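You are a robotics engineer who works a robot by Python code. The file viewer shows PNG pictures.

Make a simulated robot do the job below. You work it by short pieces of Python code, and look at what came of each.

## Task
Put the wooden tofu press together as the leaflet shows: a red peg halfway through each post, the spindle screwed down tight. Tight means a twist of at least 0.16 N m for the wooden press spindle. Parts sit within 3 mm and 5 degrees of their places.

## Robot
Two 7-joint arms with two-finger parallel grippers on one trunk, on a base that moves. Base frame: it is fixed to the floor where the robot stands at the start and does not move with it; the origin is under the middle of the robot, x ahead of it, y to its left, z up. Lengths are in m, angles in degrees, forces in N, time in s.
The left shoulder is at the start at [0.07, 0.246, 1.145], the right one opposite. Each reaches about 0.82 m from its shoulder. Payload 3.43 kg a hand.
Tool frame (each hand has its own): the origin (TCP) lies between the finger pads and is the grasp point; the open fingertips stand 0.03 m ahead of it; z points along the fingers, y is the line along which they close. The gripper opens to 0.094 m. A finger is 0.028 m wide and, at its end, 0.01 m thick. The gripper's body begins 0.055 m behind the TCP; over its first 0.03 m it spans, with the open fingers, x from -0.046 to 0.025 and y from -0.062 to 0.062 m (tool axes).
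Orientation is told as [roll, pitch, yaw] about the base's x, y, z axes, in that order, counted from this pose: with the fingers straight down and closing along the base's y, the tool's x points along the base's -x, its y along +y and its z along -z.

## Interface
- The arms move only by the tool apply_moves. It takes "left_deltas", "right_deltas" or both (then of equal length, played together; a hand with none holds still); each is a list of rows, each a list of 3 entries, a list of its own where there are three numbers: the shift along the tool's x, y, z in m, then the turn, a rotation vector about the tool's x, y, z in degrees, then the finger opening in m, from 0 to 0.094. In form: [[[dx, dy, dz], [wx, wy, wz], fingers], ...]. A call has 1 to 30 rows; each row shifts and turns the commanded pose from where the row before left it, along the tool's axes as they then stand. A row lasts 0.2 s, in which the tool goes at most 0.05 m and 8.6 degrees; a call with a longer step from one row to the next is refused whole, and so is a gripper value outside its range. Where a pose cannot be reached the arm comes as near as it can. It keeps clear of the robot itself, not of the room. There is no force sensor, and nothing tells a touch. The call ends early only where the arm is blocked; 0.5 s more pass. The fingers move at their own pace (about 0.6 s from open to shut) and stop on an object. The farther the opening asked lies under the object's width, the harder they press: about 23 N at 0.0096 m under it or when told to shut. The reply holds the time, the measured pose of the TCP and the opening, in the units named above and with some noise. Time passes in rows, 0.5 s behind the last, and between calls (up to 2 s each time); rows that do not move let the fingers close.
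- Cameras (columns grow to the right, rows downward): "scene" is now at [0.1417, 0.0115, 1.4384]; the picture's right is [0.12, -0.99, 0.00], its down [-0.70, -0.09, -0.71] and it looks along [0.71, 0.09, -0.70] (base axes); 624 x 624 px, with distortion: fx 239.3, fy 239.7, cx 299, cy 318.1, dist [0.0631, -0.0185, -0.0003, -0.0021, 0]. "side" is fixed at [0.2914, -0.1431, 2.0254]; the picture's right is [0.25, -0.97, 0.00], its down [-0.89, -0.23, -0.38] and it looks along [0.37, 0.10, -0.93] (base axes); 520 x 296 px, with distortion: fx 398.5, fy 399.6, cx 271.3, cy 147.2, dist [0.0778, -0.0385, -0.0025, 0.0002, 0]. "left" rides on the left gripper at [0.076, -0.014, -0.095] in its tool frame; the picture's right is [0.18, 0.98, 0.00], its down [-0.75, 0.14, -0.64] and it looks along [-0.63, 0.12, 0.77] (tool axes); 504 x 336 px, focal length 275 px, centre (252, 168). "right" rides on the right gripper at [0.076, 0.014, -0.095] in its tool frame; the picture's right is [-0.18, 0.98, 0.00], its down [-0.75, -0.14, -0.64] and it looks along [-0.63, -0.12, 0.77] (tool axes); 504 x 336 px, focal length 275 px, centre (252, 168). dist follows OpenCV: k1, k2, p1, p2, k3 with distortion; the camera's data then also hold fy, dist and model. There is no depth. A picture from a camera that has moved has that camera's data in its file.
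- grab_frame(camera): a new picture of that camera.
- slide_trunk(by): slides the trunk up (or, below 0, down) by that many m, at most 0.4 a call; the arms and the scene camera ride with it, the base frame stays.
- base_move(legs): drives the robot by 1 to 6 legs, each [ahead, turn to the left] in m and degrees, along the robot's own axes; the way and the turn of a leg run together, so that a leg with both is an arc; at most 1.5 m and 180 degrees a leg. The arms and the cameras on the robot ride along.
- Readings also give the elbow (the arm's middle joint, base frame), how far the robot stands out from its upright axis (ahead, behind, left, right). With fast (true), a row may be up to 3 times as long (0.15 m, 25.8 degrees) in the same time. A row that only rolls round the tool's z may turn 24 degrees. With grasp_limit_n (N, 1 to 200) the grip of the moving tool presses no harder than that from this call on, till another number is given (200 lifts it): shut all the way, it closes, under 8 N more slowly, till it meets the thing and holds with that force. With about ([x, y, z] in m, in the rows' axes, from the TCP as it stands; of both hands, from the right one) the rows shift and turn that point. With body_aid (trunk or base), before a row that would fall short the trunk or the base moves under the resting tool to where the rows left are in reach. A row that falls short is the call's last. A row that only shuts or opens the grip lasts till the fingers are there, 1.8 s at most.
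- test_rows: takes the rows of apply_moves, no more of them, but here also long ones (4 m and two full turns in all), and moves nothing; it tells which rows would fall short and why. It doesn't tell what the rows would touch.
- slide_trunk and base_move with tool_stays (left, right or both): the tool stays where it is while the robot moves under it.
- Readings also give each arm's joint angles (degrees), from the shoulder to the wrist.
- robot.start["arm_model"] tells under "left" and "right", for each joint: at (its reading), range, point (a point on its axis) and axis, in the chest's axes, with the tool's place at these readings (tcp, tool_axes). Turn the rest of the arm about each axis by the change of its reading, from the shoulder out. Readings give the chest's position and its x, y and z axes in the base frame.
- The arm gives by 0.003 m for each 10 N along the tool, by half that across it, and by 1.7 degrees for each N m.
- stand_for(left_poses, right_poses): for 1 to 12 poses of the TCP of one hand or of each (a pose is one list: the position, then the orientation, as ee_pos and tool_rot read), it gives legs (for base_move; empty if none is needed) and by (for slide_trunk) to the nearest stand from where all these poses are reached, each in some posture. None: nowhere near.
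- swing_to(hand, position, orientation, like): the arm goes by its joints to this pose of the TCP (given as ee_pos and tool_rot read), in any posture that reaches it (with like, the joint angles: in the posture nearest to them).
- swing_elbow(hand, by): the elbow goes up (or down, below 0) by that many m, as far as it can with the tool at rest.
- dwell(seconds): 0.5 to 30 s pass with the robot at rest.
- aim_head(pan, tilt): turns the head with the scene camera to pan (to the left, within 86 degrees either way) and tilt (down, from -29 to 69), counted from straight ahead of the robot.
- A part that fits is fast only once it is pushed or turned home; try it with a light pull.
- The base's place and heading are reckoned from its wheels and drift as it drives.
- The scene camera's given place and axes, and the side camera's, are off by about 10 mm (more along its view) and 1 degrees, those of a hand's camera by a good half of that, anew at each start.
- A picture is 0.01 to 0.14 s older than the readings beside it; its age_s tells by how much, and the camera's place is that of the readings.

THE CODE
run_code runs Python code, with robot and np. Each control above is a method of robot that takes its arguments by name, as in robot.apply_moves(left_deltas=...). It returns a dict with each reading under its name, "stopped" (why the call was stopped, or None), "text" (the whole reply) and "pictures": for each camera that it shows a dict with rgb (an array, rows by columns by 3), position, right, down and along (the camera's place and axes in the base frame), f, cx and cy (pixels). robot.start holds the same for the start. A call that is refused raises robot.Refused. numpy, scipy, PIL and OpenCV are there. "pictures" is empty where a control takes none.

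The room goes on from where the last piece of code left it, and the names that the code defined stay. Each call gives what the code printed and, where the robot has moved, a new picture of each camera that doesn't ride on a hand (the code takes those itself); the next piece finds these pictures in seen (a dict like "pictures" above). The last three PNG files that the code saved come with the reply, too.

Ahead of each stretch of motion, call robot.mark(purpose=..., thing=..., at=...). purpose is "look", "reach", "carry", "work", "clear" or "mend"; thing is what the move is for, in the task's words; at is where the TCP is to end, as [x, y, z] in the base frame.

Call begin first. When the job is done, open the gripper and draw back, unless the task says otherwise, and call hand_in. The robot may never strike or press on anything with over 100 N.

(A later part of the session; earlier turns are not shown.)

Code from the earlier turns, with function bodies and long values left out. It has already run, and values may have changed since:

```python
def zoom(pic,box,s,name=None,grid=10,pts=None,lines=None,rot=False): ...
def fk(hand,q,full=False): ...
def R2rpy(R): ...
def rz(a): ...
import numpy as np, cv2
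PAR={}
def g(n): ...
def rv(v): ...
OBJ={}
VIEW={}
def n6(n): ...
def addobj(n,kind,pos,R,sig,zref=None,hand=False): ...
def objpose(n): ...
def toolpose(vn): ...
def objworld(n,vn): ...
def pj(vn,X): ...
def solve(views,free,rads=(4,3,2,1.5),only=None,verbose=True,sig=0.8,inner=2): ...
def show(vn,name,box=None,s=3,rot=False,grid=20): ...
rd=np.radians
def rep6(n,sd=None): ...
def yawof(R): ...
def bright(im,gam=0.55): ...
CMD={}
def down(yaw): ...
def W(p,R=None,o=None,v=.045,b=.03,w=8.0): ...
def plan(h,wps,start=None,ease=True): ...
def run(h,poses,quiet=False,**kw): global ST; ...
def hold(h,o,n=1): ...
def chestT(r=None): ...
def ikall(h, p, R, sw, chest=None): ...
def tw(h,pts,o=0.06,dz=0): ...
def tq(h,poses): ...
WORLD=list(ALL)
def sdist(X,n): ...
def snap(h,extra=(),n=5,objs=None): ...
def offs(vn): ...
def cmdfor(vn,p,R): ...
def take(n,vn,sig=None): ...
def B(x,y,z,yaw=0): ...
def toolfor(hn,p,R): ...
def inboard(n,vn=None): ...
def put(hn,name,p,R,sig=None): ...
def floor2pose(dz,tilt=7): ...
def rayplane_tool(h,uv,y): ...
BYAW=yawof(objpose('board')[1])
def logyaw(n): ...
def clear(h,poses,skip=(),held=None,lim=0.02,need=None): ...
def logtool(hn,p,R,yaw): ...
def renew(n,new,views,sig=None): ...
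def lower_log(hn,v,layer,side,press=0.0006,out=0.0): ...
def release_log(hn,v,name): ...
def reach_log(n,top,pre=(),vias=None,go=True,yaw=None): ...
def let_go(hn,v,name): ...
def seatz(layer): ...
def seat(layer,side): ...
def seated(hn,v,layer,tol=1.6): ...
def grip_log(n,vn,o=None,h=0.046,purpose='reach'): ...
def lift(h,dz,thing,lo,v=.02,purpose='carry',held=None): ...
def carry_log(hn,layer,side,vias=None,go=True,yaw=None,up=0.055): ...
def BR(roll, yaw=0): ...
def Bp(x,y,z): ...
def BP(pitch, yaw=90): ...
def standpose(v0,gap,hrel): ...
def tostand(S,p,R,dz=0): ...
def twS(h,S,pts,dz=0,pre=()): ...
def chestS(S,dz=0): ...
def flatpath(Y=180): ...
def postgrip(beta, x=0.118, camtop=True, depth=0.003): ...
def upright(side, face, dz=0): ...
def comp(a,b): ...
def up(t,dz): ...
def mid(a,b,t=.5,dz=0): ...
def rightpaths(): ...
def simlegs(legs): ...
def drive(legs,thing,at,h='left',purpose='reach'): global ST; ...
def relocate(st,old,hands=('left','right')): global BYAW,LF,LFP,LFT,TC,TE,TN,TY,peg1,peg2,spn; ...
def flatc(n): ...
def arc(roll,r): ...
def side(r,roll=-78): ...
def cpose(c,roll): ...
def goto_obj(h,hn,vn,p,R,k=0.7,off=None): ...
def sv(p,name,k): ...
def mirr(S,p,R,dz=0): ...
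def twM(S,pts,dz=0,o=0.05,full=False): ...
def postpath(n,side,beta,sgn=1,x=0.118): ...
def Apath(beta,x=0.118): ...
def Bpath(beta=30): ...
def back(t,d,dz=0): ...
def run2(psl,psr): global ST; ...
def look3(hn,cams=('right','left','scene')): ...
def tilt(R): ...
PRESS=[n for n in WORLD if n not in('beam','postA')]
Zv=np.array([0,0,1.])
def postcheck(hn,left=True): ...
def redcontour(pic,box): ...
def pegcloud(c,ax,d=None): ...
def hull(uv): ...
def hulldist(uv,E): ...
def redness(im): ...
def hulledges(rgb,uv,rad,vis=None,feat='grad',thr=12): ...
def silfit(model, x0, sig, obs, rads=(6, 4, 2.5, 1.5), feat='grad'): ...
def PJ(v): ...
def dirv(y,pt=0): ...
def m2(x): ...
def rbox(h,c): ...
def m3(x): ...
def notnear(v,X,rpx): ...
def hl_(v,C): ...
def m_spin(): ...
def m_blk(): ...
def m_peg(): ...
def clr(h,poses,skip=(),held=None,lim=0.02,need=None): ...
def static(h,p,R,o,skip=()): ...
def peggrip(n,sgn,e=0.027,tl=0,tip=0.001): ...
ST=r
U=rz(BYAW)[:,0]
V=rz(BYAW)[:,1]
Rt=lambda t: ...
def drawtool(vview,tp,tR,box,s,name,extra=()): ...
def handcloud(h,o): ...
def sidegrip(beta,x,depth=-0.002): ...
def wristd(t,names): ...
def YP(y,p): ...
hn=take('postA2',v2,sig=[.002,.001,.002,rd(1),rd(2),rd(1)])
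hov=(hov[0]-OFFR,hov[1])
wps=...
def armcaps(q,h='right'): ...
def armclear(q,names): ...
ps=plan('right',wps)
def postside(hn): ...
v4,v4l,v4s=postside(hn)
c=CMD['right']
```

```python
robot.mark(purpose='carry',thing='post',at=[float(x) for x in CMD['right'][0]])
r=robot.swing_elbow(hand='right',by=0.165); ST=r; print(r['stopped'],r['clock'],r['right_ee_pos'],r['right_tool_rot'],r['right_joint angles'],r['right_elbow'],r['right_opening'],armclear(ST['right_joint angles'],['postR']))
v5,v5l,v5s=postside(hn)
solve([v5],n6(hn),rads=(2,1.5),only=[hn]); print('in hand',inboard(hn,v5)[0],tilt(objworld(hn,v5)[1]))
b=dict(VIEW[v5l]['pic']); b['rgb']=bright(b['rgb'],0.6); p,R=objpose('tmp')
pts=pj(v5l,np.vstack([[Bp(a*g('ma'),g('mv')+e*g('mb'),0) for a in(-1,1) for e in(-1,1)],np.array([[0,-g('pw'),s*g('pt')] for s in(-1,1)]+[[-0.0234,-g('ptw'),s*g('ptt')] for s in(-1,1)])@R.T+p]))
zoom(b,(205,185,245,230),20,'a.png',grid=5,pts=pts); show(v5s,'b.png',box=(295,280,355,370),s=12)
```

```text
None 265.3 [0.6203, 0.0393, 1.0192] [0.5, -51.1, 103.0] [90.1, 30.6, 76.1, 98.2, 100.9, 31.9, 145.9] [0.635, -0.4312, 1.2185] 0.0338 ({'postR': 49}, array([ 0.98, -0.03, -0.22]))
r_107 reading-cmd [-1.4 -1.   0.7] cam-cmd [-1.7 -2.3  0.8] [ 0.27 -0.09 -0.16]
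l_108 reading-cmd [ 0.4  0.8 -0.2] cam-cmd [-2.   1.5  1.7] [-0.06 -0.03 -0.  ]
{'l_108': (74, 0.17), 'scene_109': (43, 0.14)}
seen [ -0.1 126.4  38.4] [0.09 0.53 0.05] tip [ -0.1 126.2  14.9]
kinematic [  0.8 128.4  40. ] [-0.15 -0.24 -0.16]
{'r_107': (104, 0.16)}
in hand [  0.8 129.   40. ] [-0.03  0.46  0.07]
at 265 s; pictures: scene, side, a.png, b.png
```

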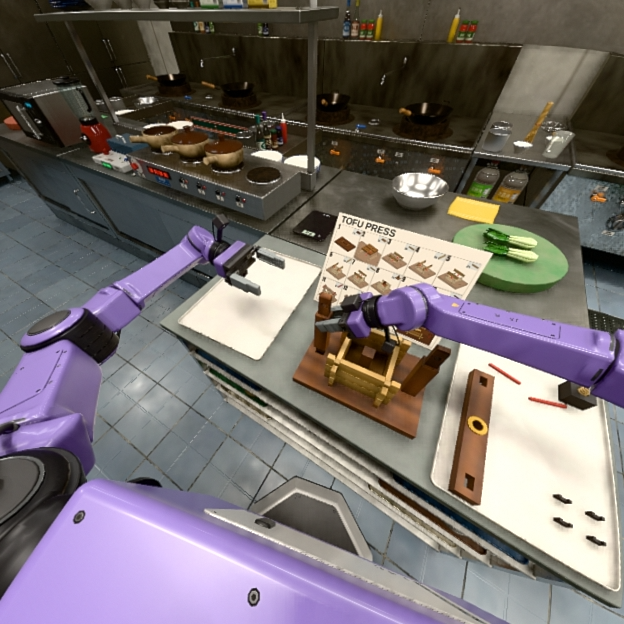

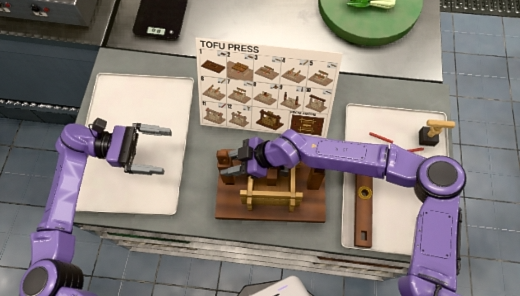

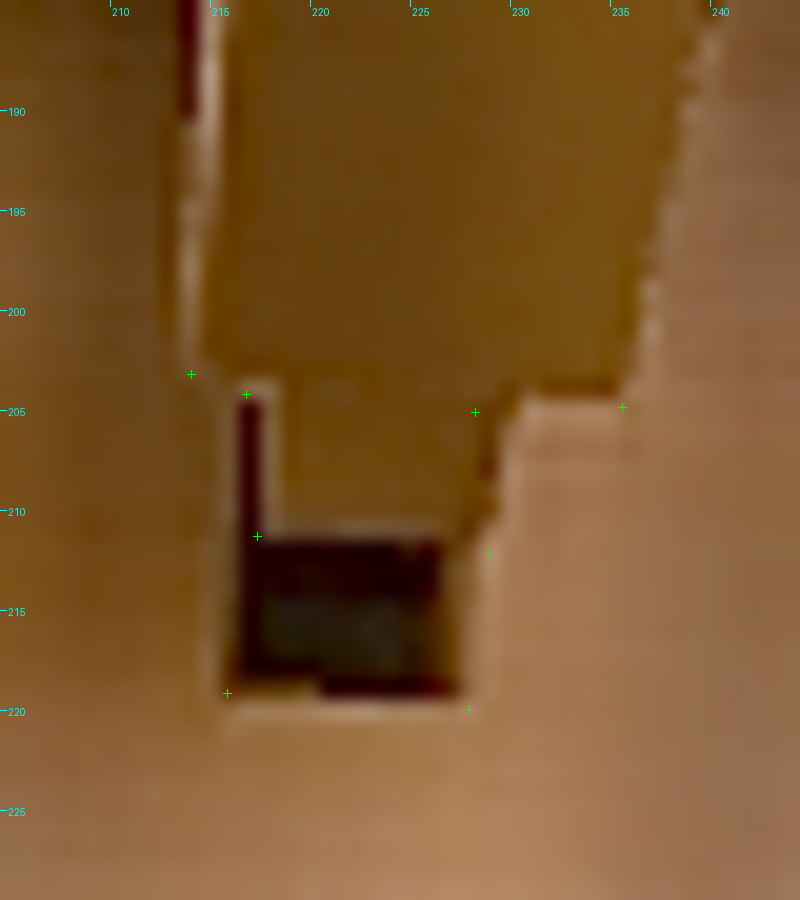

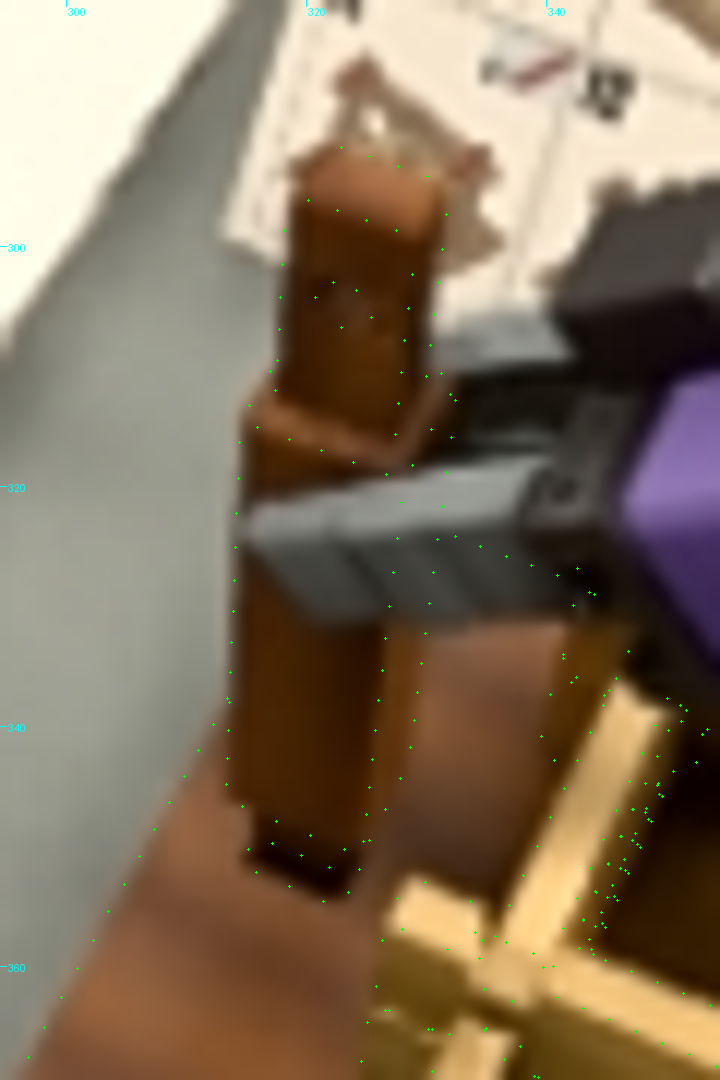

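```python
c=CMD['right']; p1_=c[0]+0.0012*V
ps=plan('right',[W(p1_-0.009*Zv,v=0.009,b=0.003),W(p1_-0.026*Zv,v=0.006)])
t_=tq('right',ps); print(len(ps),t_); assert t_.startswith('every')
robot.mark(purpose='carry',thing='post',at=[float(x) for x in p1_-0.039*Zv])
run('right',ps); print(ST['right_elbow'],armclear(ST['right_joint angles'],['postR']))
v6,v6l,v6s=postside(hn); show(v6l,'a.png',box=(130,0,330,260),s=4)
```

```text
5 every row is in reach
t 266.9 right [0.6203 0.0404 0.9916] err mm [-1.2 -1.  -0.9] deg [ 0.26 -0.16 -0.13] open 0.0338 q [87.1, 29.7, 75.4, 96.5, 100.5, 29.9, 144.5] chest z 1.2247 
[0.6342, -0.4271, 1.2024] ({'postR': 25}, array([ 0.97, -0.05, -0.25]))
r_110 reading-cmd [-1.2 -1.  -0.9] cam-cmd [-1.8 -2.  -0.5] [ 0.26 -0.03 -0.04]
l_111 reading-cmd [ 0.5  1.  -0.2] cam-cmd [-2.   1.7  1.7] [-0.06 -0.01  0.01]
{'l_111': (69, 0.22), 'scene_112': (43, 0.16)}
seen [ -0.1 127.7  12. ] [ 0.09  0.43 -0.03] tip [ -0.1 127.5 -11.5]
kinematic [  0.7 130.4  12.6] [0.04 0.45 0.19]
at 267 s; pictures: scene, side, a.png
```

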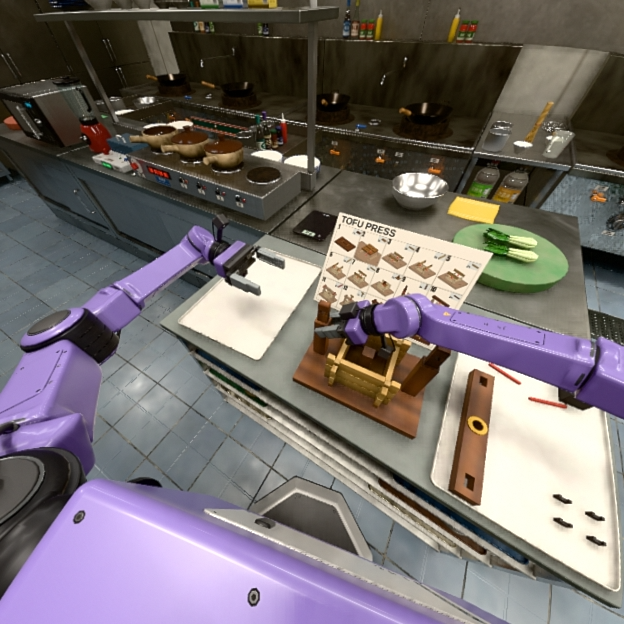

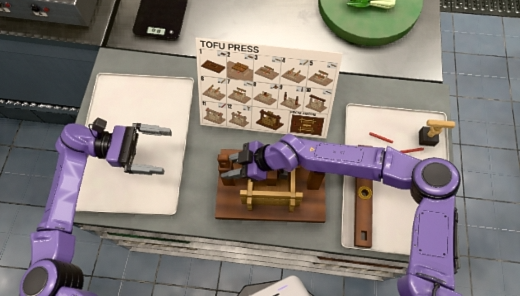

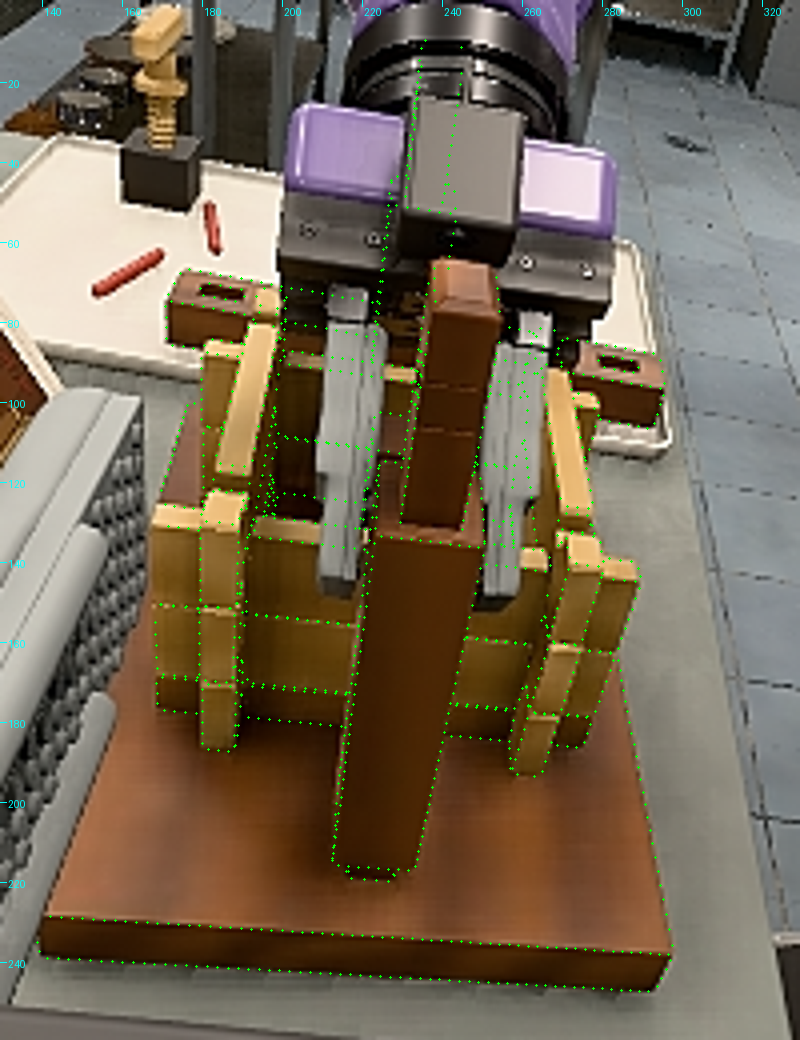

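```python
c=CMD['right']; tgt=c[0]-0.0155*Zv
robot.mark(purpose='work',thing='post',at=[float(x) for x in tgt])
run('right',plan('right',[W(tgt,v=0.006)])); print(ST['right_elbow'],armclear(ST['right_joint angles'],['postR']))
v7,v7l,v7s=postside(hn)
```

```text
t 268.0 right [0.6223 0.0399 0.9815] err mm [ 0.8 -1.5  4.5] deg [ 0.57 -0.15 -0.21] open 0.0338 q [85.2, 29.4, 75.5, 95.4, 100.9, 28.9, 143.0] chest z 1.2269 
[0.6326, -0.4269, 1.196] ({'postR': 13}, array([ 0.96, -0.06, -0.28]))
r_113 reading-cmd [ 0.8 -1.5  4.5] cam-cmd [-1.  -2.2  3.4] [ 0.65 -0.11 -0.1 ]
l_114 reading-cmd [-2.2 -0.3  0.4] cam-cmd [-2.1 -0.3  2.6] [ 0.02 -0.12 -0.04]
{'l_114': (67, 0.22), 'scene_115': (42, 0.17)}
seen [  0.6 127.8   0.9] [-0.04  0.06  0.36] tip [  0.6 127.8 -22.6]
kinematic [  2.4 130.5   1.9] [-0.13  0.09  0.13]
at 268 s; pictures: scene, side
```

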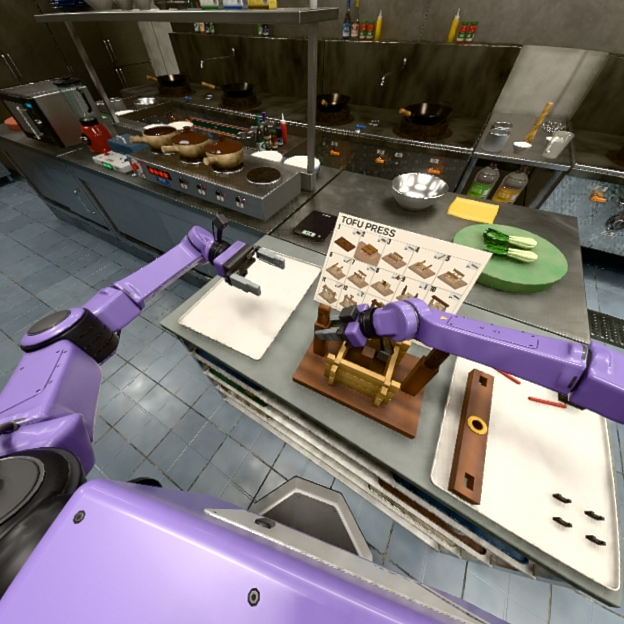

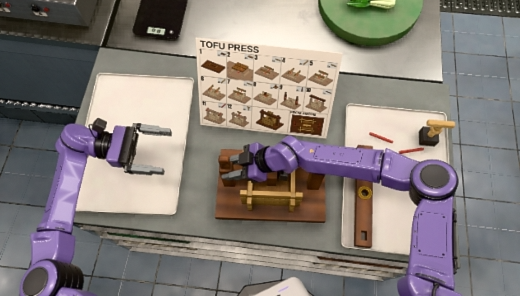

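```python
c=CMD['right']; tgt=c[0]+0.0068*Zv
robot.mark(purpose='work',thing='post',at=[float(x) for x in tgt])
run('right',plan('right',[W(tgt,v=0.004)]))
v8,v8l,v8s=postside(hn)
```

```text
t 269.0 right [0.6209 0.0405 0.9833] err mm [-0.6 -0.9 -0.5] deg [ 0.15 -0.12 -0.06] open 0.0338 q [86.0, 29.4, 75.3, 95.8, 100.6, 29.4, 143.7] chest z 1.2261 
r_116 reading-cmd [-0.6 -0.9 -0.5] cam-cmd [ 0.4 -2.2 -0.2] [ 0.18 -0.08 -0.06]
l_117 reading-cmd [-0.9  0.  -0.1] cam-cmd [-1.8  2.6  1.8] [ 0.01 -0.05  0.06]
{'l_117': (69, 0.21), 'scene_118': (39, 0.12)}
seen [  0.4 127.8   3.5] [ 0.09  0.24 -0.17] tip [  0.4 127.7 -20. ]
kinematic [  2.2 129.8   4.2] [0.   0.54 0.17]
at 269 s; pictures: scene, side
```

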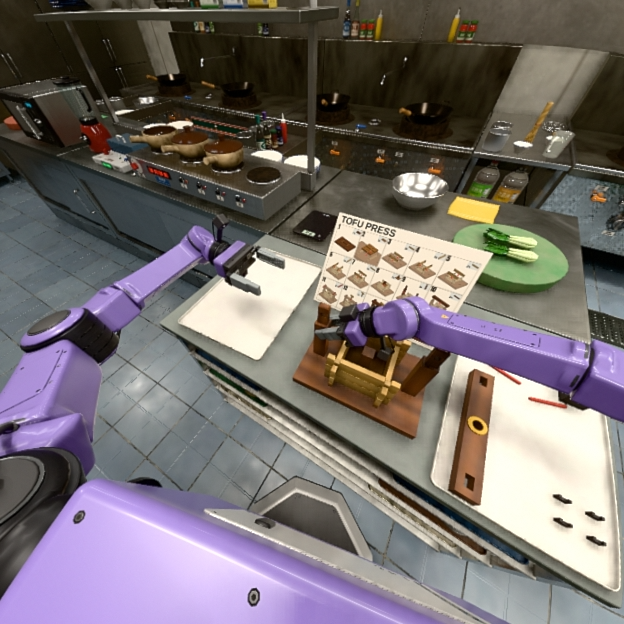

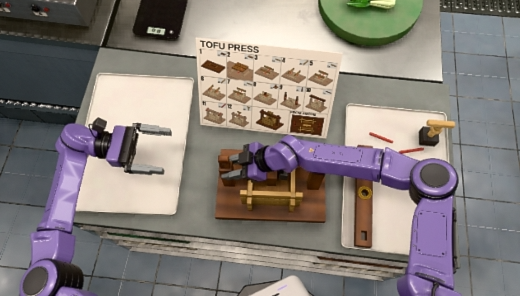

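```python
c=CMD['right']; tgt=c[0]-0.0028*Zv
p,R=objpose('tmp'); put(hn,'postL',p-0.0026*Zv,upright(1,1)[1],sig=[.002,.002,.002,rd(1),rd(1),rd(1)]); PRESS.append('postL')
robot.mark(purpose='carry',thing='post',at=[float(x) for x in tgt])
run('right',[(tgt,c[1],0.010),(tgt,c[1],0.010)],quiet=True)
bp_,bR_=objpose('beam'); by=yawof(bR_); gb=(np.array([bp_[0],bp_[1],g('ztray')+0.009+0.03]),down(by+180))
c=CMD['right']
wps=[W(c[0]+0.06*Zv-0.022*V,c[1],o=0.056,v=0.03,b=0.03),W([0.645,-0.06,1.13],YP(120,-32),o=0.07,v=0.04,b=0.05),W([0.675,-0.24,1.135],YP(155,-8),v=0.045,b=0.05),W(gb[0]+[0,-0.004,0.17],YP(by+177,0),v=0.045,b=0.04),W(gb[0]+[0.001,0.0015,0.075],gb[1],v=0.035)]
ps=hold('right',0.056,1)+plan('right',wps); t_=tq('right',ps); print(len(ps),t_); assert t_.startswith('every'); d=clr('right',ps,lim=0.04)
print([round(float(sdist((p-0.19*R[:,2])[None],'postR')[0])*1000) for p,R,o in ps])
```

```text
20 every row is in reach
clearance {'hand/L3n': (35.8, 0), 'hand/L4r': (21.3, 0), 'hand/L5f': (18.9, 0), 'hand/L5n': (20.8, 0), 'hand/folP': (15.1, 0), 'hand/postR': (13.0, 3), 'hand/postL': (11.6, 0)}
[91, 95, 109, 130, 167, 204, 232, 247, 255, 261, 267, 269, 263, 251, 238, 229, 215, 193, 172, 163]
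at 270 s; pictures: scene, side
```

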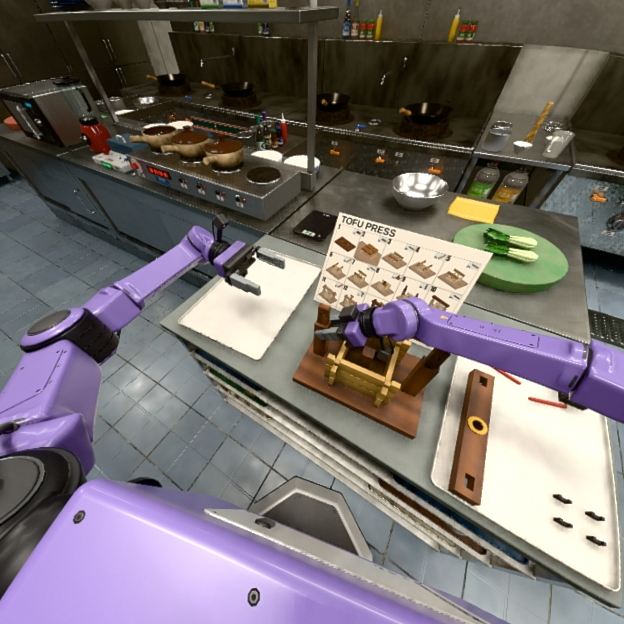

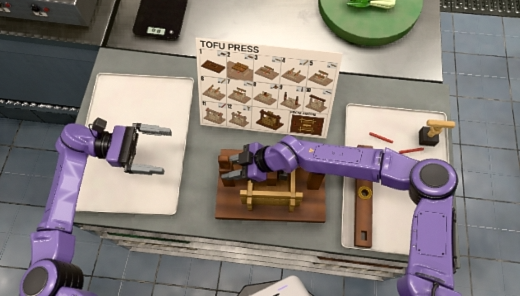

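```python
wps[0]=W(c[0]+0.10*Zv-0.006*V,c[1],o=0.056,v=0.035,b=0.03); wps[1]=W([0.64,-0.04,1.145],YP(120,-32),o=0.07,v=0.04,b=0.05); wps[2]=W([0.675,-0.235,1.14],YP(155,-8),v=0.045,b=0.05)
ps=hold('right',0.056,1)+plan('right',wps); t_=tq('right',ps); print(len(ps),t_); assert t_.startswith('every'); d=clr('right',ps,lim=0.04,need=10); assert d.get('hand/postR',(99,))[0]>25
robot.mark(purpose='clear',thing='post',at=[float(x) for x in wps[0]['p']])
run('right',ps[:1],quiet=True)
robot.mark(purpose='reach',thing='beam',at=[float(x) for x in wps[-1]['p']])
run('right',ps[1:])
v1,v1l,v1s=look3(None)
solve([v1,v1l,v1s],sum([n6(x) for x in (v1,v1l,v1s,'postL','postR','beam')],[]),rads=(4,3,2,1.5))
for n in ('postL','postR'): print(n,inboard(n)[0],tilt(objpose(n)[1]))
print(offs(v1)[0]*1000); show(v1,'a.png',s=2); show(v1l,'b.png',box=(130,0,330,260),s=4)
```

```text
20 every row is in reach
clearance {'hand/L3n': (35.8, 0), 'hand/L4r': (21.3, 0), 'hand/L5f': (18.9, 0), 'hand/L5n': (20.8, 0), 'hand/folP': (15.1, 0), 'hand/postR': (33.4, 13), 'hand/postL': (11.6, 0)}
t 274.7 right [ 0.6919 -0.3481  0.9374] err mm [-1.1 -1.6 -0.4] deg [ 0.    0.   -0.04] open 0.0698 q [117.6, 70.9, 42.3, 119.0, 64.8, 79.3, 36.8] chest z 1.2262 
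r_119 reading-cmd [-1.1 -1.6 -0.4] cam-cmd [-0.6 -2.9 -1.3] [-0.07  0.   -0.03]
l_120 reading-cmd [-1.  -0.1 -0.1] cam-cmd [-1.9  2.5  1.8] [ 0.03 -0.05  0.06]
{'r_119': (490, 0.22), 'l_120': (689, 0.19), 'scene_121': (650, 0.14)}
postL [  0.5 127.8   0.9] [ 0.07 -0.02  0.1 ]
postR [   0.2 -127.7    0.5] [ 0.02  0.09 -0.84]
[-1.3647 -2.4538 -0.0507]
at 275 s; pictures: scene, side, a.png, b.png
```

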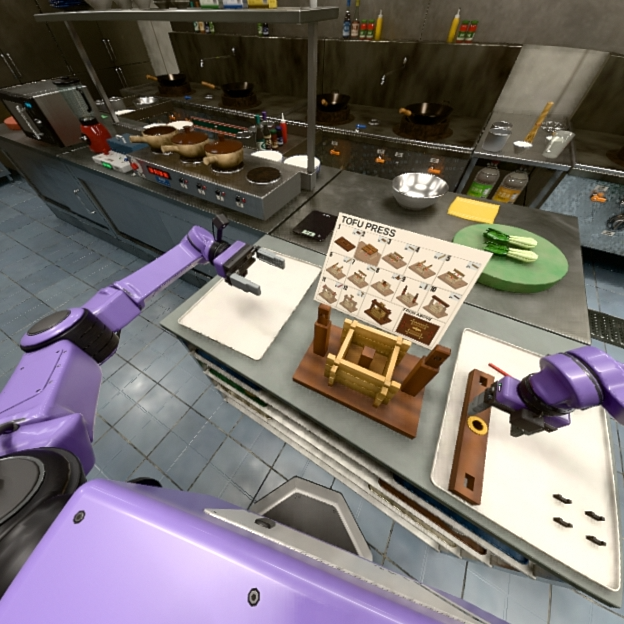

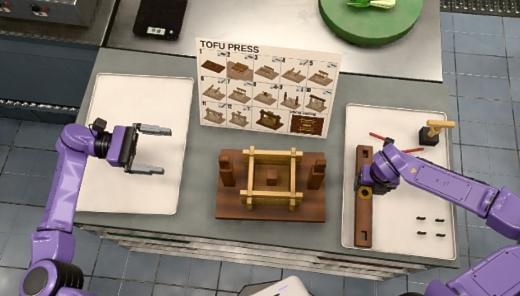

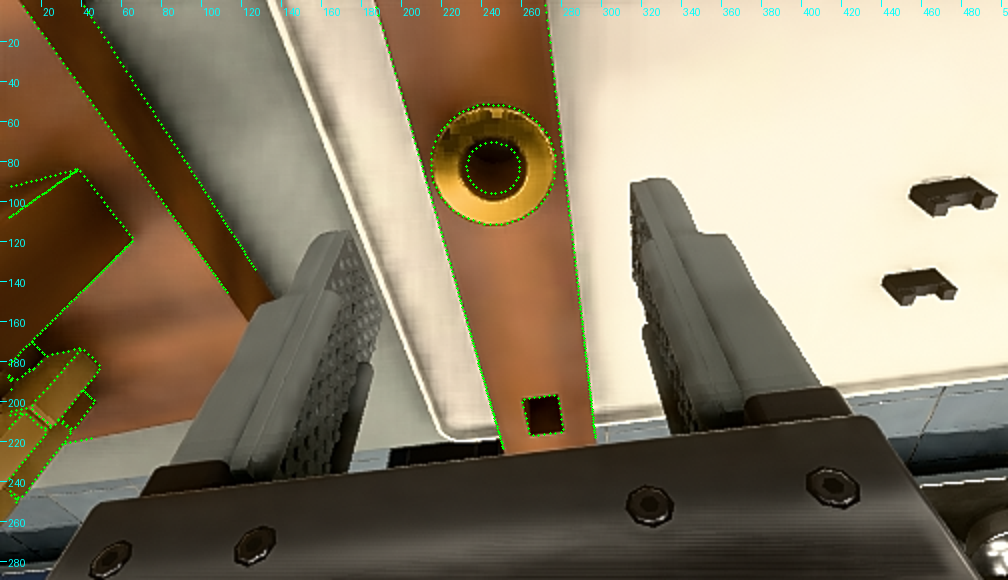

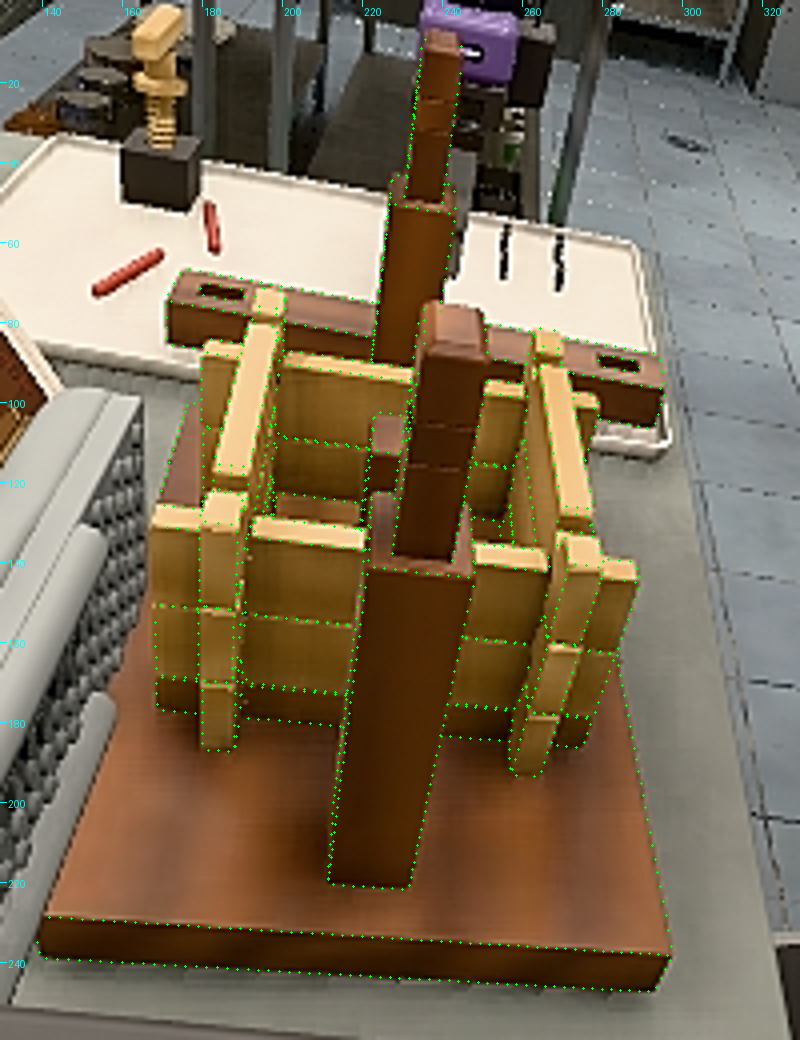

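```python
PAR['enr']=0.0108
bd=['ea','eb','et','ema','emb','enh','enR','enr']
solve([v1,'r_91','r_97','r_101','r_72','r_67'],n6(v1)+n6('beam')+['enh','enR','enr','eb'],rads=(2,1.5),only=['beam']); print({k:round(PAR[k]*1000,1) for k in bd})
dp,dR=offs(v1); bp_,bR_=objpose('beam'); by=yawof(bR_); gb=(np.array([bp_[0],bp_[1],g('ztray')+0.010+0.03]),down(by+180))
off=0.7*dp+0.3*np.array([-0.0015,-0.0018,0]); tgt=gb[0]-off
ps=plan('right',[W(tgt+[0,0,0.03],gb[1],o=0.062,v=0.028,b=0.015),W(tgt,v=0.016)])
t_=tq('right',ps); print(len(ps),t_); assert t_.startswith('every'); clr('right',[(p+off,R,o) for p,R,o in ps],need=4)
robot.mark(purpose='reach',thing='beam',at=[float(x) for x in tgt])
run('right',ps)
v2=snap('right'); solve([v2],n6(v2),rads=(4,3,2,1.5))
tp,tR=toolpose(v2); p,R=objpose('beam'); e=R.T@(tp-p); print('tool in beam',(e*1000).round(1),offs(v2)[0]*1000); assert abs(e[1])<0.003
run('right',hold('right',0.030,2)); print(ST['right_opening'])
hn=take('beam',v2,sig=[.002,.001,.002,rd(1),rd(1.5),rd(1)]); OBJ[hn]['pos'][1]=0
lift('right',0.06,'beam',0.044,v=0.02)
v3=snap('right',[hn]); solve([v3],n6(v3)+n6(hn),rads=(5,3,2,1.5)); rep6(hn); print(objpose(hn)[0]*1000, offs(v3)[0]*1000)
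show(v3,'a.png',s=2)
```

```text
{'r_119': (214, 0.14), 'r_91': (268, 0.2), 'r_97': (171, 0.12), 'r_101': (224, 0.19), 'r_72': (240, 0.81), 'r_67': (281, 0.1)}
{'ea': np.float64(157.6), 'eb': np.float64(23.8), 'et': np.float64(29.1), 'ema': np.float64(8.5), 'emb': np.float64(13.6), 'enh': np.float64(1.7), 'enR': np.float64(20.7), 'enr': np.float64(11.1)}
5 every row is in reach
clearance {'hand/beam': (7.2, 3), 'hand/tray': (10.0, 4)}
t 276.4 right [ 0.6912 -0.3475  0.8647] err mm [-2.5 -2.   0.6] deg [0.   0.   0.05] open 0.0617 q [105.8, 64.9, 41.8, 113.1, 64.3, 66.1, 44.0] chest z 1.2262 
r_122 reading-cmd [-2.5 -2.   0.6] cam-cmd [-1.2 -2.2 -0.4] [-0.06 -0.15 -0.  ]
{'r_122': (233, 0.33)}
tool in beam [ 0.4  0.4 40.9] [-1.3751 -1.8751  0.5968]
t 277.1 right [ 0.6913 -0.3477  0.8645] err mm [-2.4 -2.2  0.4] deg [0.   0.   0.05] open 0.0482 q [105.8, 64.9, 41.8, 113.1, 64.3, 66.1, 44.0] chest z 1.2262 
0.0482
beam_h [-0.5  0.4 40.9]
t 278.5 right [ 0.6922 -0.3462  0.9226] err mm [-1.5 -0.7 -1.5] deg [0.   0.   0.05] open 0.0482 q [115.9, 69.5, 41.6, 118.0, 65.1, 76.5, 38.3] chest z 1.2261 
r_123 reading-cmd [-1.5 -0.7 -1.5] cam-cmd [-0.1 -2.2  0.7] [-0.15  0.03 -0.04]
{'r_123': (423, 0.16)}
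beam_h [ 0.63 -0.09 -0.48] [-0.06  0.58  0.19] 
[ 0.1371 -0.0907 40.4243] [-1.3337 -2.1477  0.0928]
at 279 s; pictures: scene, side, a.png
```

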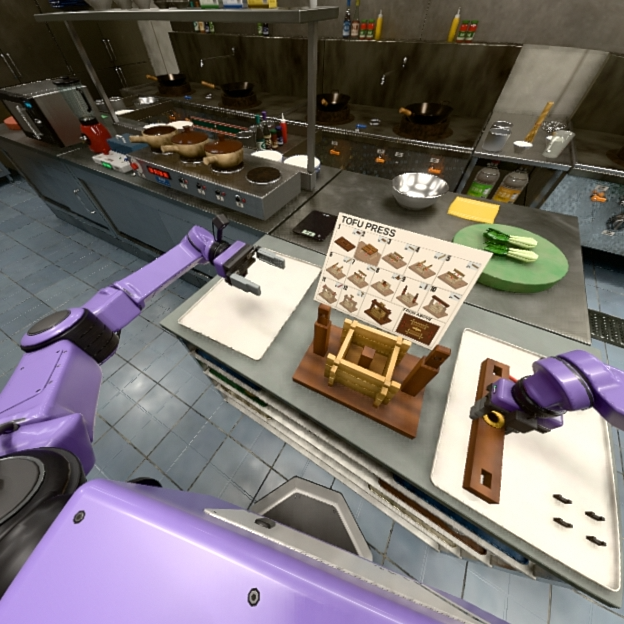

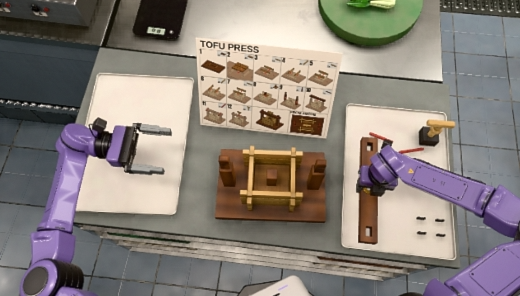

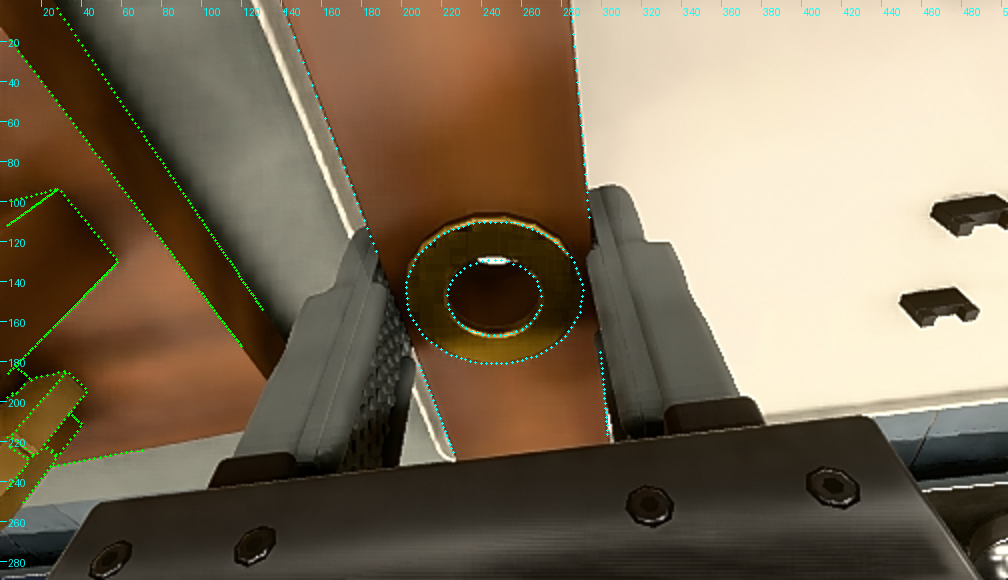

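```python
ZT=0.0007+g('pL')+g('pl1'); print(ZT)
def beamseat(dz): return Bp(0.0003,0,0.0007+g('pL')+dz),rz(BYAW-90)
OFFR=np.array([-0.002,-0.0018,0.0005])
hov=toolfor(hn,*beamseat(g('pl1')+0.010)); hov=(hov[0]-OFFR,hov[1]); print(hov[0],R2rpy(hov[1])); c=CMD['right']
Rt=lambda t:mid(c,hov,t)[1]
wps=[W(c[0]+[0,0,0.12],Rt(0.03),v=0.03,b=0.04),W([0.685,-0.325,1.128],Rt(0.2),v=0.03,b=0.04),W([0.665,-0.19,1.132],Rt(0.68),v=0.03,b=0.04),W(hov[0]+[0,0,0.022],hov[1],v=0.03,b=0.015),W(hov[0],hov[1],v=0.012)]
ps=plan('right',wps); t_=tq('right',ps); print(len(ps),t_); assert t_.startswith('every'); d=clr('right',ps,held=hn,lim=0.05,need=8)
print(tw('right',[(w['p'],w['R']) for w in wps]+[up(hov,-0.078)]))
```

```text
0.20549648248576002
[ 0.647  -0.0644  1.1043] [ -0.0332  -0.4456 103.6123]
19 every row is in reach
clearance {'load/postR': (11.7, 18), 'hand/postR': (48.8, 10), 'load/postL': (11.3, 18)}
every row is in reach
at 279 s; pictures: scene, side
```

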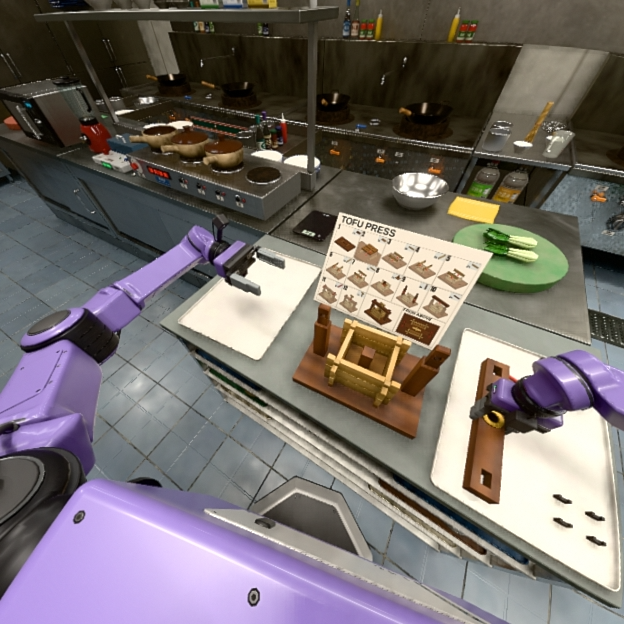

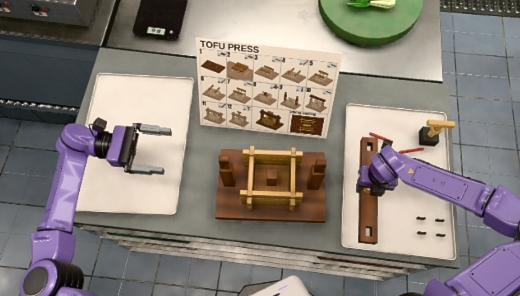

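```python
p1s=plan('right',[wps[0],W(wps[1]['p'],wps[1]['R'],v=0.03)])
robot.mark(purpose='carry',thing='beam',at=[float(x) for x in hov[0]])
run('right',p1s); assert ST['right_opening']>0.045,'beam lost'
p2s=plan('right',wps[2:]); assert tq('right',p2s).startswith('every'); clr('right',p2s,held=hn,lim=0.03,need=8)
run('right',p2s); assert ST['right_opening']>0.045,'beam lost'
def beamcheck(hn):
    vr_,vl_,vs_=look3(hn)
    solve([vr_],n6(vr_)+n6(hn),rads=(4,3,2,1.5),only=PRESS+[hn],verbose=True); print('right view',*inboard(hn,vr_),'offs',(offs(vr_)[0]*1000).round(1))
    addobj('tmp','beam',*objworld(hn,vr_),[.003]*3+[rd(.7)]*3)
    for v in (vl_,vs_): VIEW[v]['objs']=list(WORLD)+['tmp']
    solve([vl_,vs_],n6(vl_)+n6(vs_),rads=(2,1.5),only=[n for n in WORLD if 'post' not in n],verbose=False)
    solve([vl_,vs_],n6('tmp')+n6('postL')+n6('postR'),rads=(4,3,2,1.5),only=['tmp','postL','postR'])
    p,R=objpose('tmp'); bp,bR=objpose('board'); f=lambda X:(bR.T@(X-bp)*1000).round(1)
    print('seen',*inboard('tmp'))
    for nm,s in (('postL',-1),('postR',1)):
        pp,pR=objpose(nm); p2,R2=objworld(hn,vr_); print(nm,'top',f(pp+pR[:,0]*(g('pL')+g('pl1'))),tilt(pR),'mortise seen',f(p+s*g('mv')*R[:,0]),'by hand',f(p2+s*g('mv')*R2[:,0]))
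    return vr_,vl_,vs_
v4,v4l,v4s=beamcheck(hn); show(v4l,'a.png',box=(150,0,330,160),s=6); show(v4s,'b.png',box=(290,260,490,420),s=5); show(v4,'c.png',s=2)
```

```text
t 280.7 right [ 0.6833 -0.3265  1.1271] err mm [-1.7 -1.5 -0.9] deg [-0.06  0.03 -0.03] open 0.0482 q [139.6, 69.9, 52.2, 120.0, 72.4, 110.6, 40.5] chest z 1.2237 
clearance {'load/postR': (11.7, 12), 'load/postL': (11.3, 12)}
t 283.7 right [ 0.6452 -0.0655  1.1037] err mm [-1.8 -1.1 -0.6] deg [ 0.07 -0.05 -0.11] open 0.0482 q [116.2, 22.4, 70.7, 93.6, 84.8, 95.9, 136.1] chest z 1.2238 
r_124 reading-cmd [-1.8 -1.1 -0.6] cam-cmd [-1.3 -1.8  0.9] [-0.07 -0.03 -0.03]
l_125 reading-cmd [-0.7  0.2 -0.4] cam-cmd [-1.5  2.9  1.5] [ 0.   -0.04  0.05]
{'r_124': (379, 0.26)}
right view [  0.7   0.9 214.9] [  0.46   0.22 -89.92] offs [-2.2 -1.4  0.9]
{'l_125': (159, 0.15), 'scene_126': (258, 0.1)}
seen [ -0.1  -1.3 216. ] [  0.23   0.46 -89.9 ]
postL top [  0.6 128.1 205.4] [0.01 0.13 0.22] mortise seen [ -0.3 126.8 217. ] by hand [  0.6 128.9 215.4]
postR top [   1.1 -128.   205.4] [ 0.21 -0.14 -0.89] mortise seen [   0.2 -129.3  215. ] by hand [   0.9 -127.2  214.4]
at 284 s; pictures: scene, side, a.png, b.png, c.png
```

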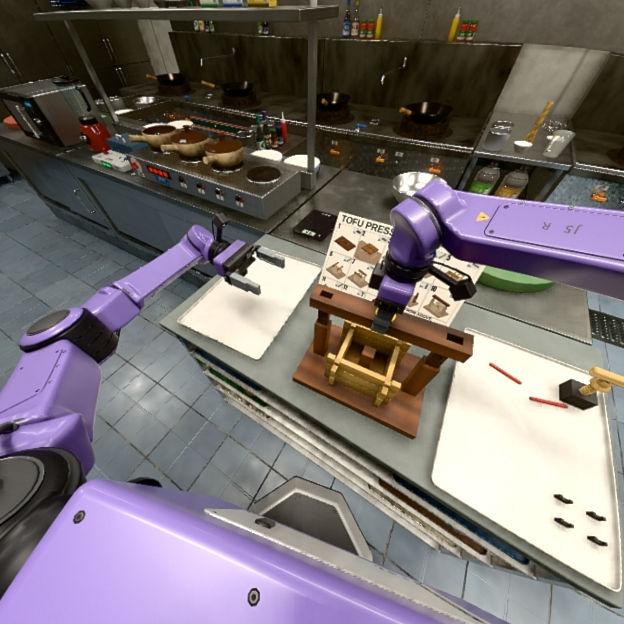

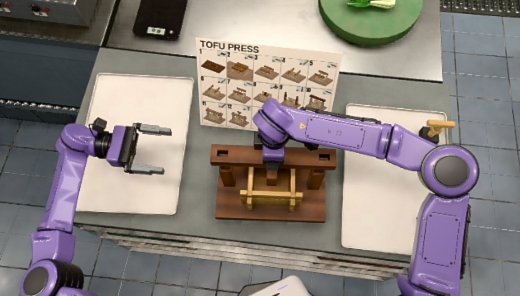

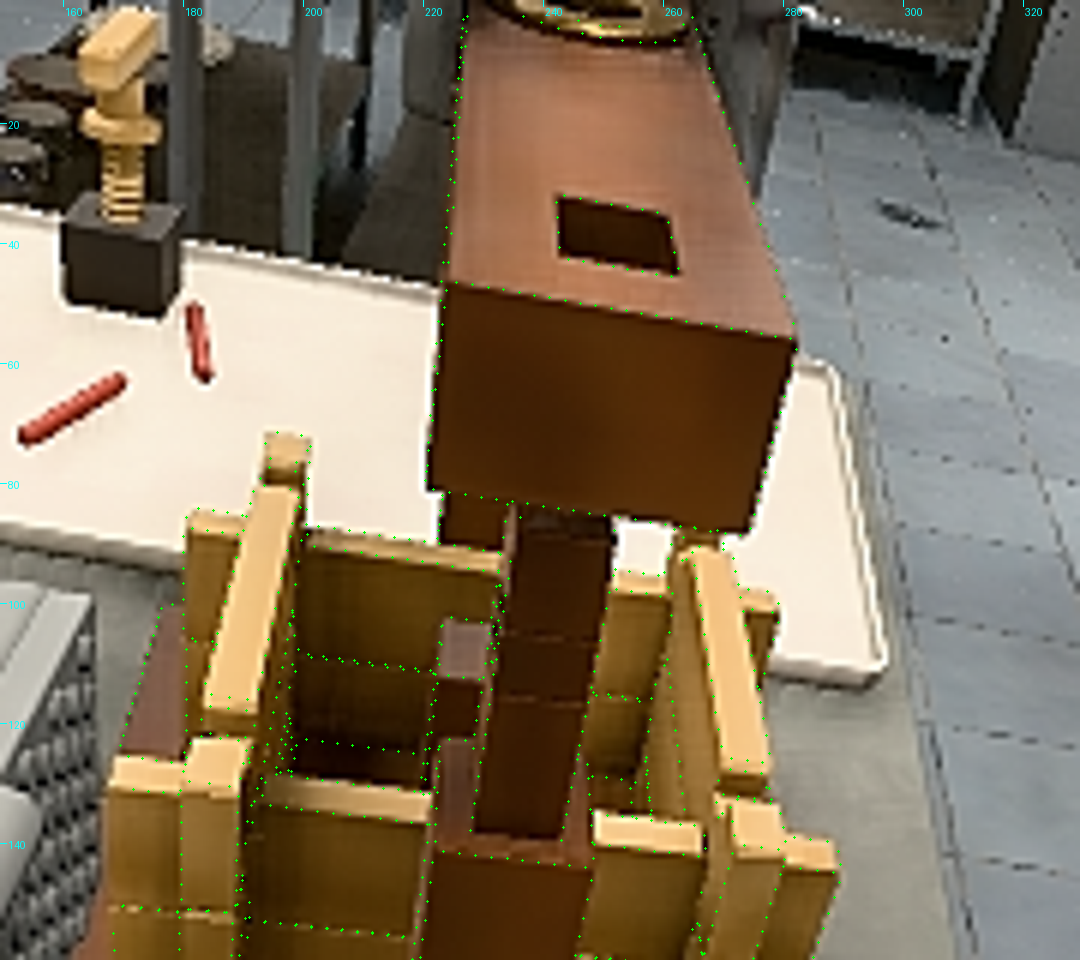

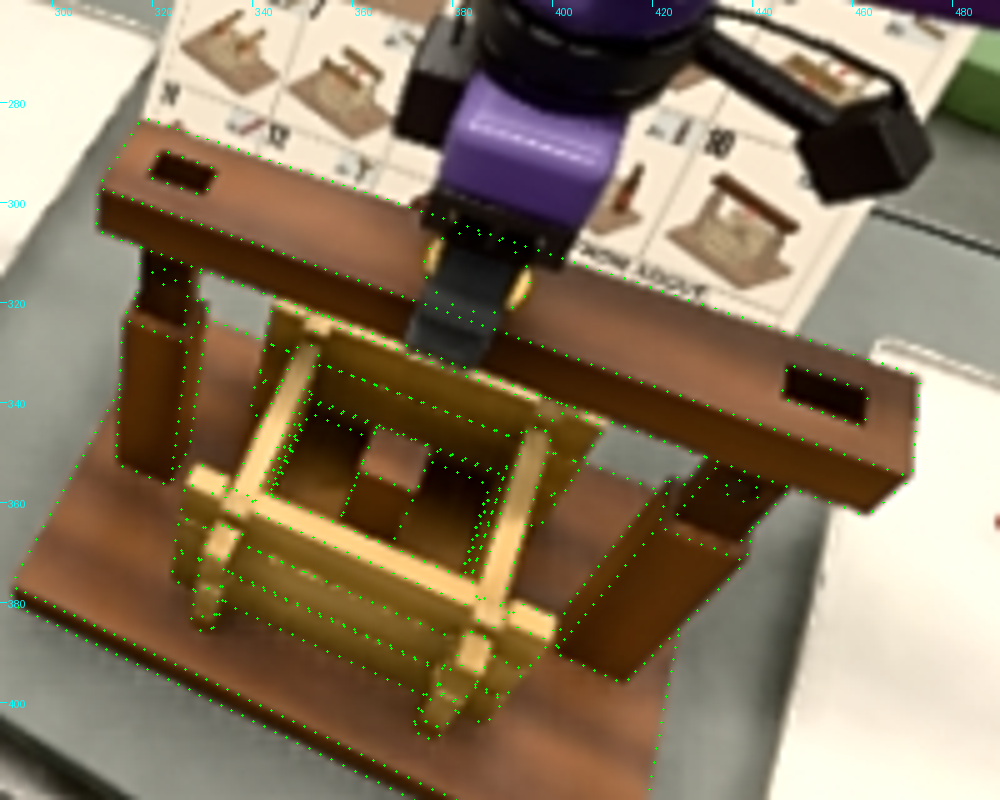

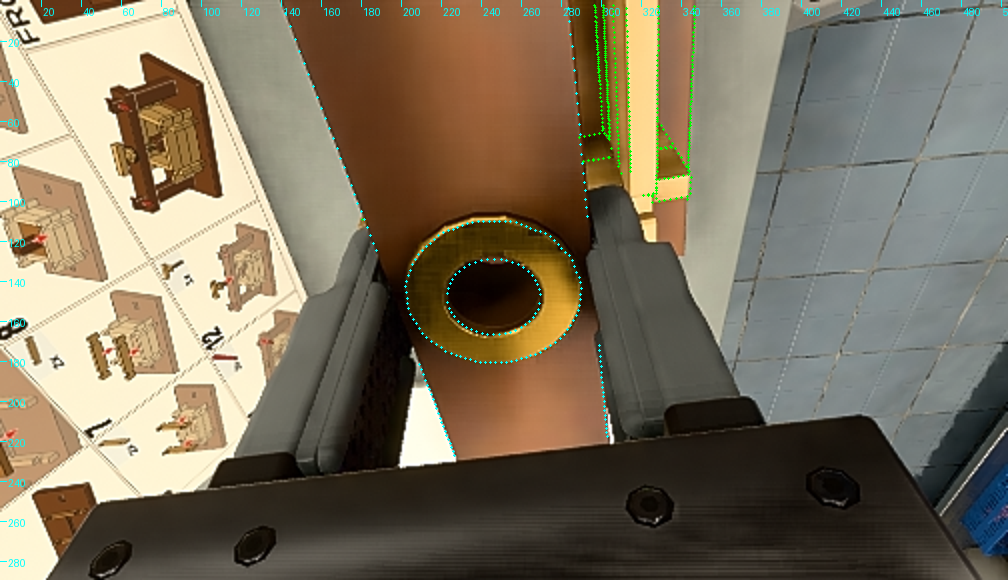

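```python
c=CMD['right']; p1_=c[0]+0.0007*U+0.0007*V; Rn=rv(-U*rd(0.3))@c[1]
ps=plan('right',[W(p1_-0.005*Zv,Rn,v=0.006,b=0.002),W(p1_-0.021*Zv,v=0.005)])
t_=tq('right',ps); print(len(ps),t_); assert t_.startswith('every')
robot.mark(purpose='carry',thing='beam',at=[float(x) for x in p1_-0.072*Zv])
run('right',ps)
v5,v5l,v5s=beamcheck(hn); show(v5l,'a.png',box=(150,0,330,160),s=6)
```

```text
6 every row is in reach
t 285.4 right [ 0.6465 -0.0635  1.0814] err mm [-1.1  0.  -1.9] deg [ 0.02 -0.27 -0.01] open 0.0482 q [114.2, 21.9, 69.7, 93.8, 83.6, 93.8, 137.7] chest z 1.2238 
r_127 reading-cmd [-1.1  0.  -1.9] cam-cmd [-0.5 -1.5  0.1] [-0.09 -0.25 -0.07]
l_128 reading-cmd [-0.7  0.1 -0.4] cam-cmd [-1.5  2.7  1.5] [ 0.01 -0.03  0.06]
{'r_127': (416, 0.21)}
right view [  1.6   0.7 194.3] [  0.    -0.71 -90.14] offs [-1.8 -1.4  0.9]
{'l_128': (223, 0.25), 'scene_129': (253, 0.13)}
seen [  0.9  -0.3 195.2] [  0.4   -0.18 -90.1 ]
postL top [  0.4 128.2 205.5] [-0.03  0.15  0.02] mortise seen [  1.1 127.8 194.8] by hand [  1.9 128.8 192.7]
postR top [   2.4 -128.5  207.1] [ 0.82 -0.32 -1.09] mortise seen [   0.7 -128.3  195.6] by hand [   1.3 -127.3  195.8]
at 285 s; pictures: scene, side, a.png
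```

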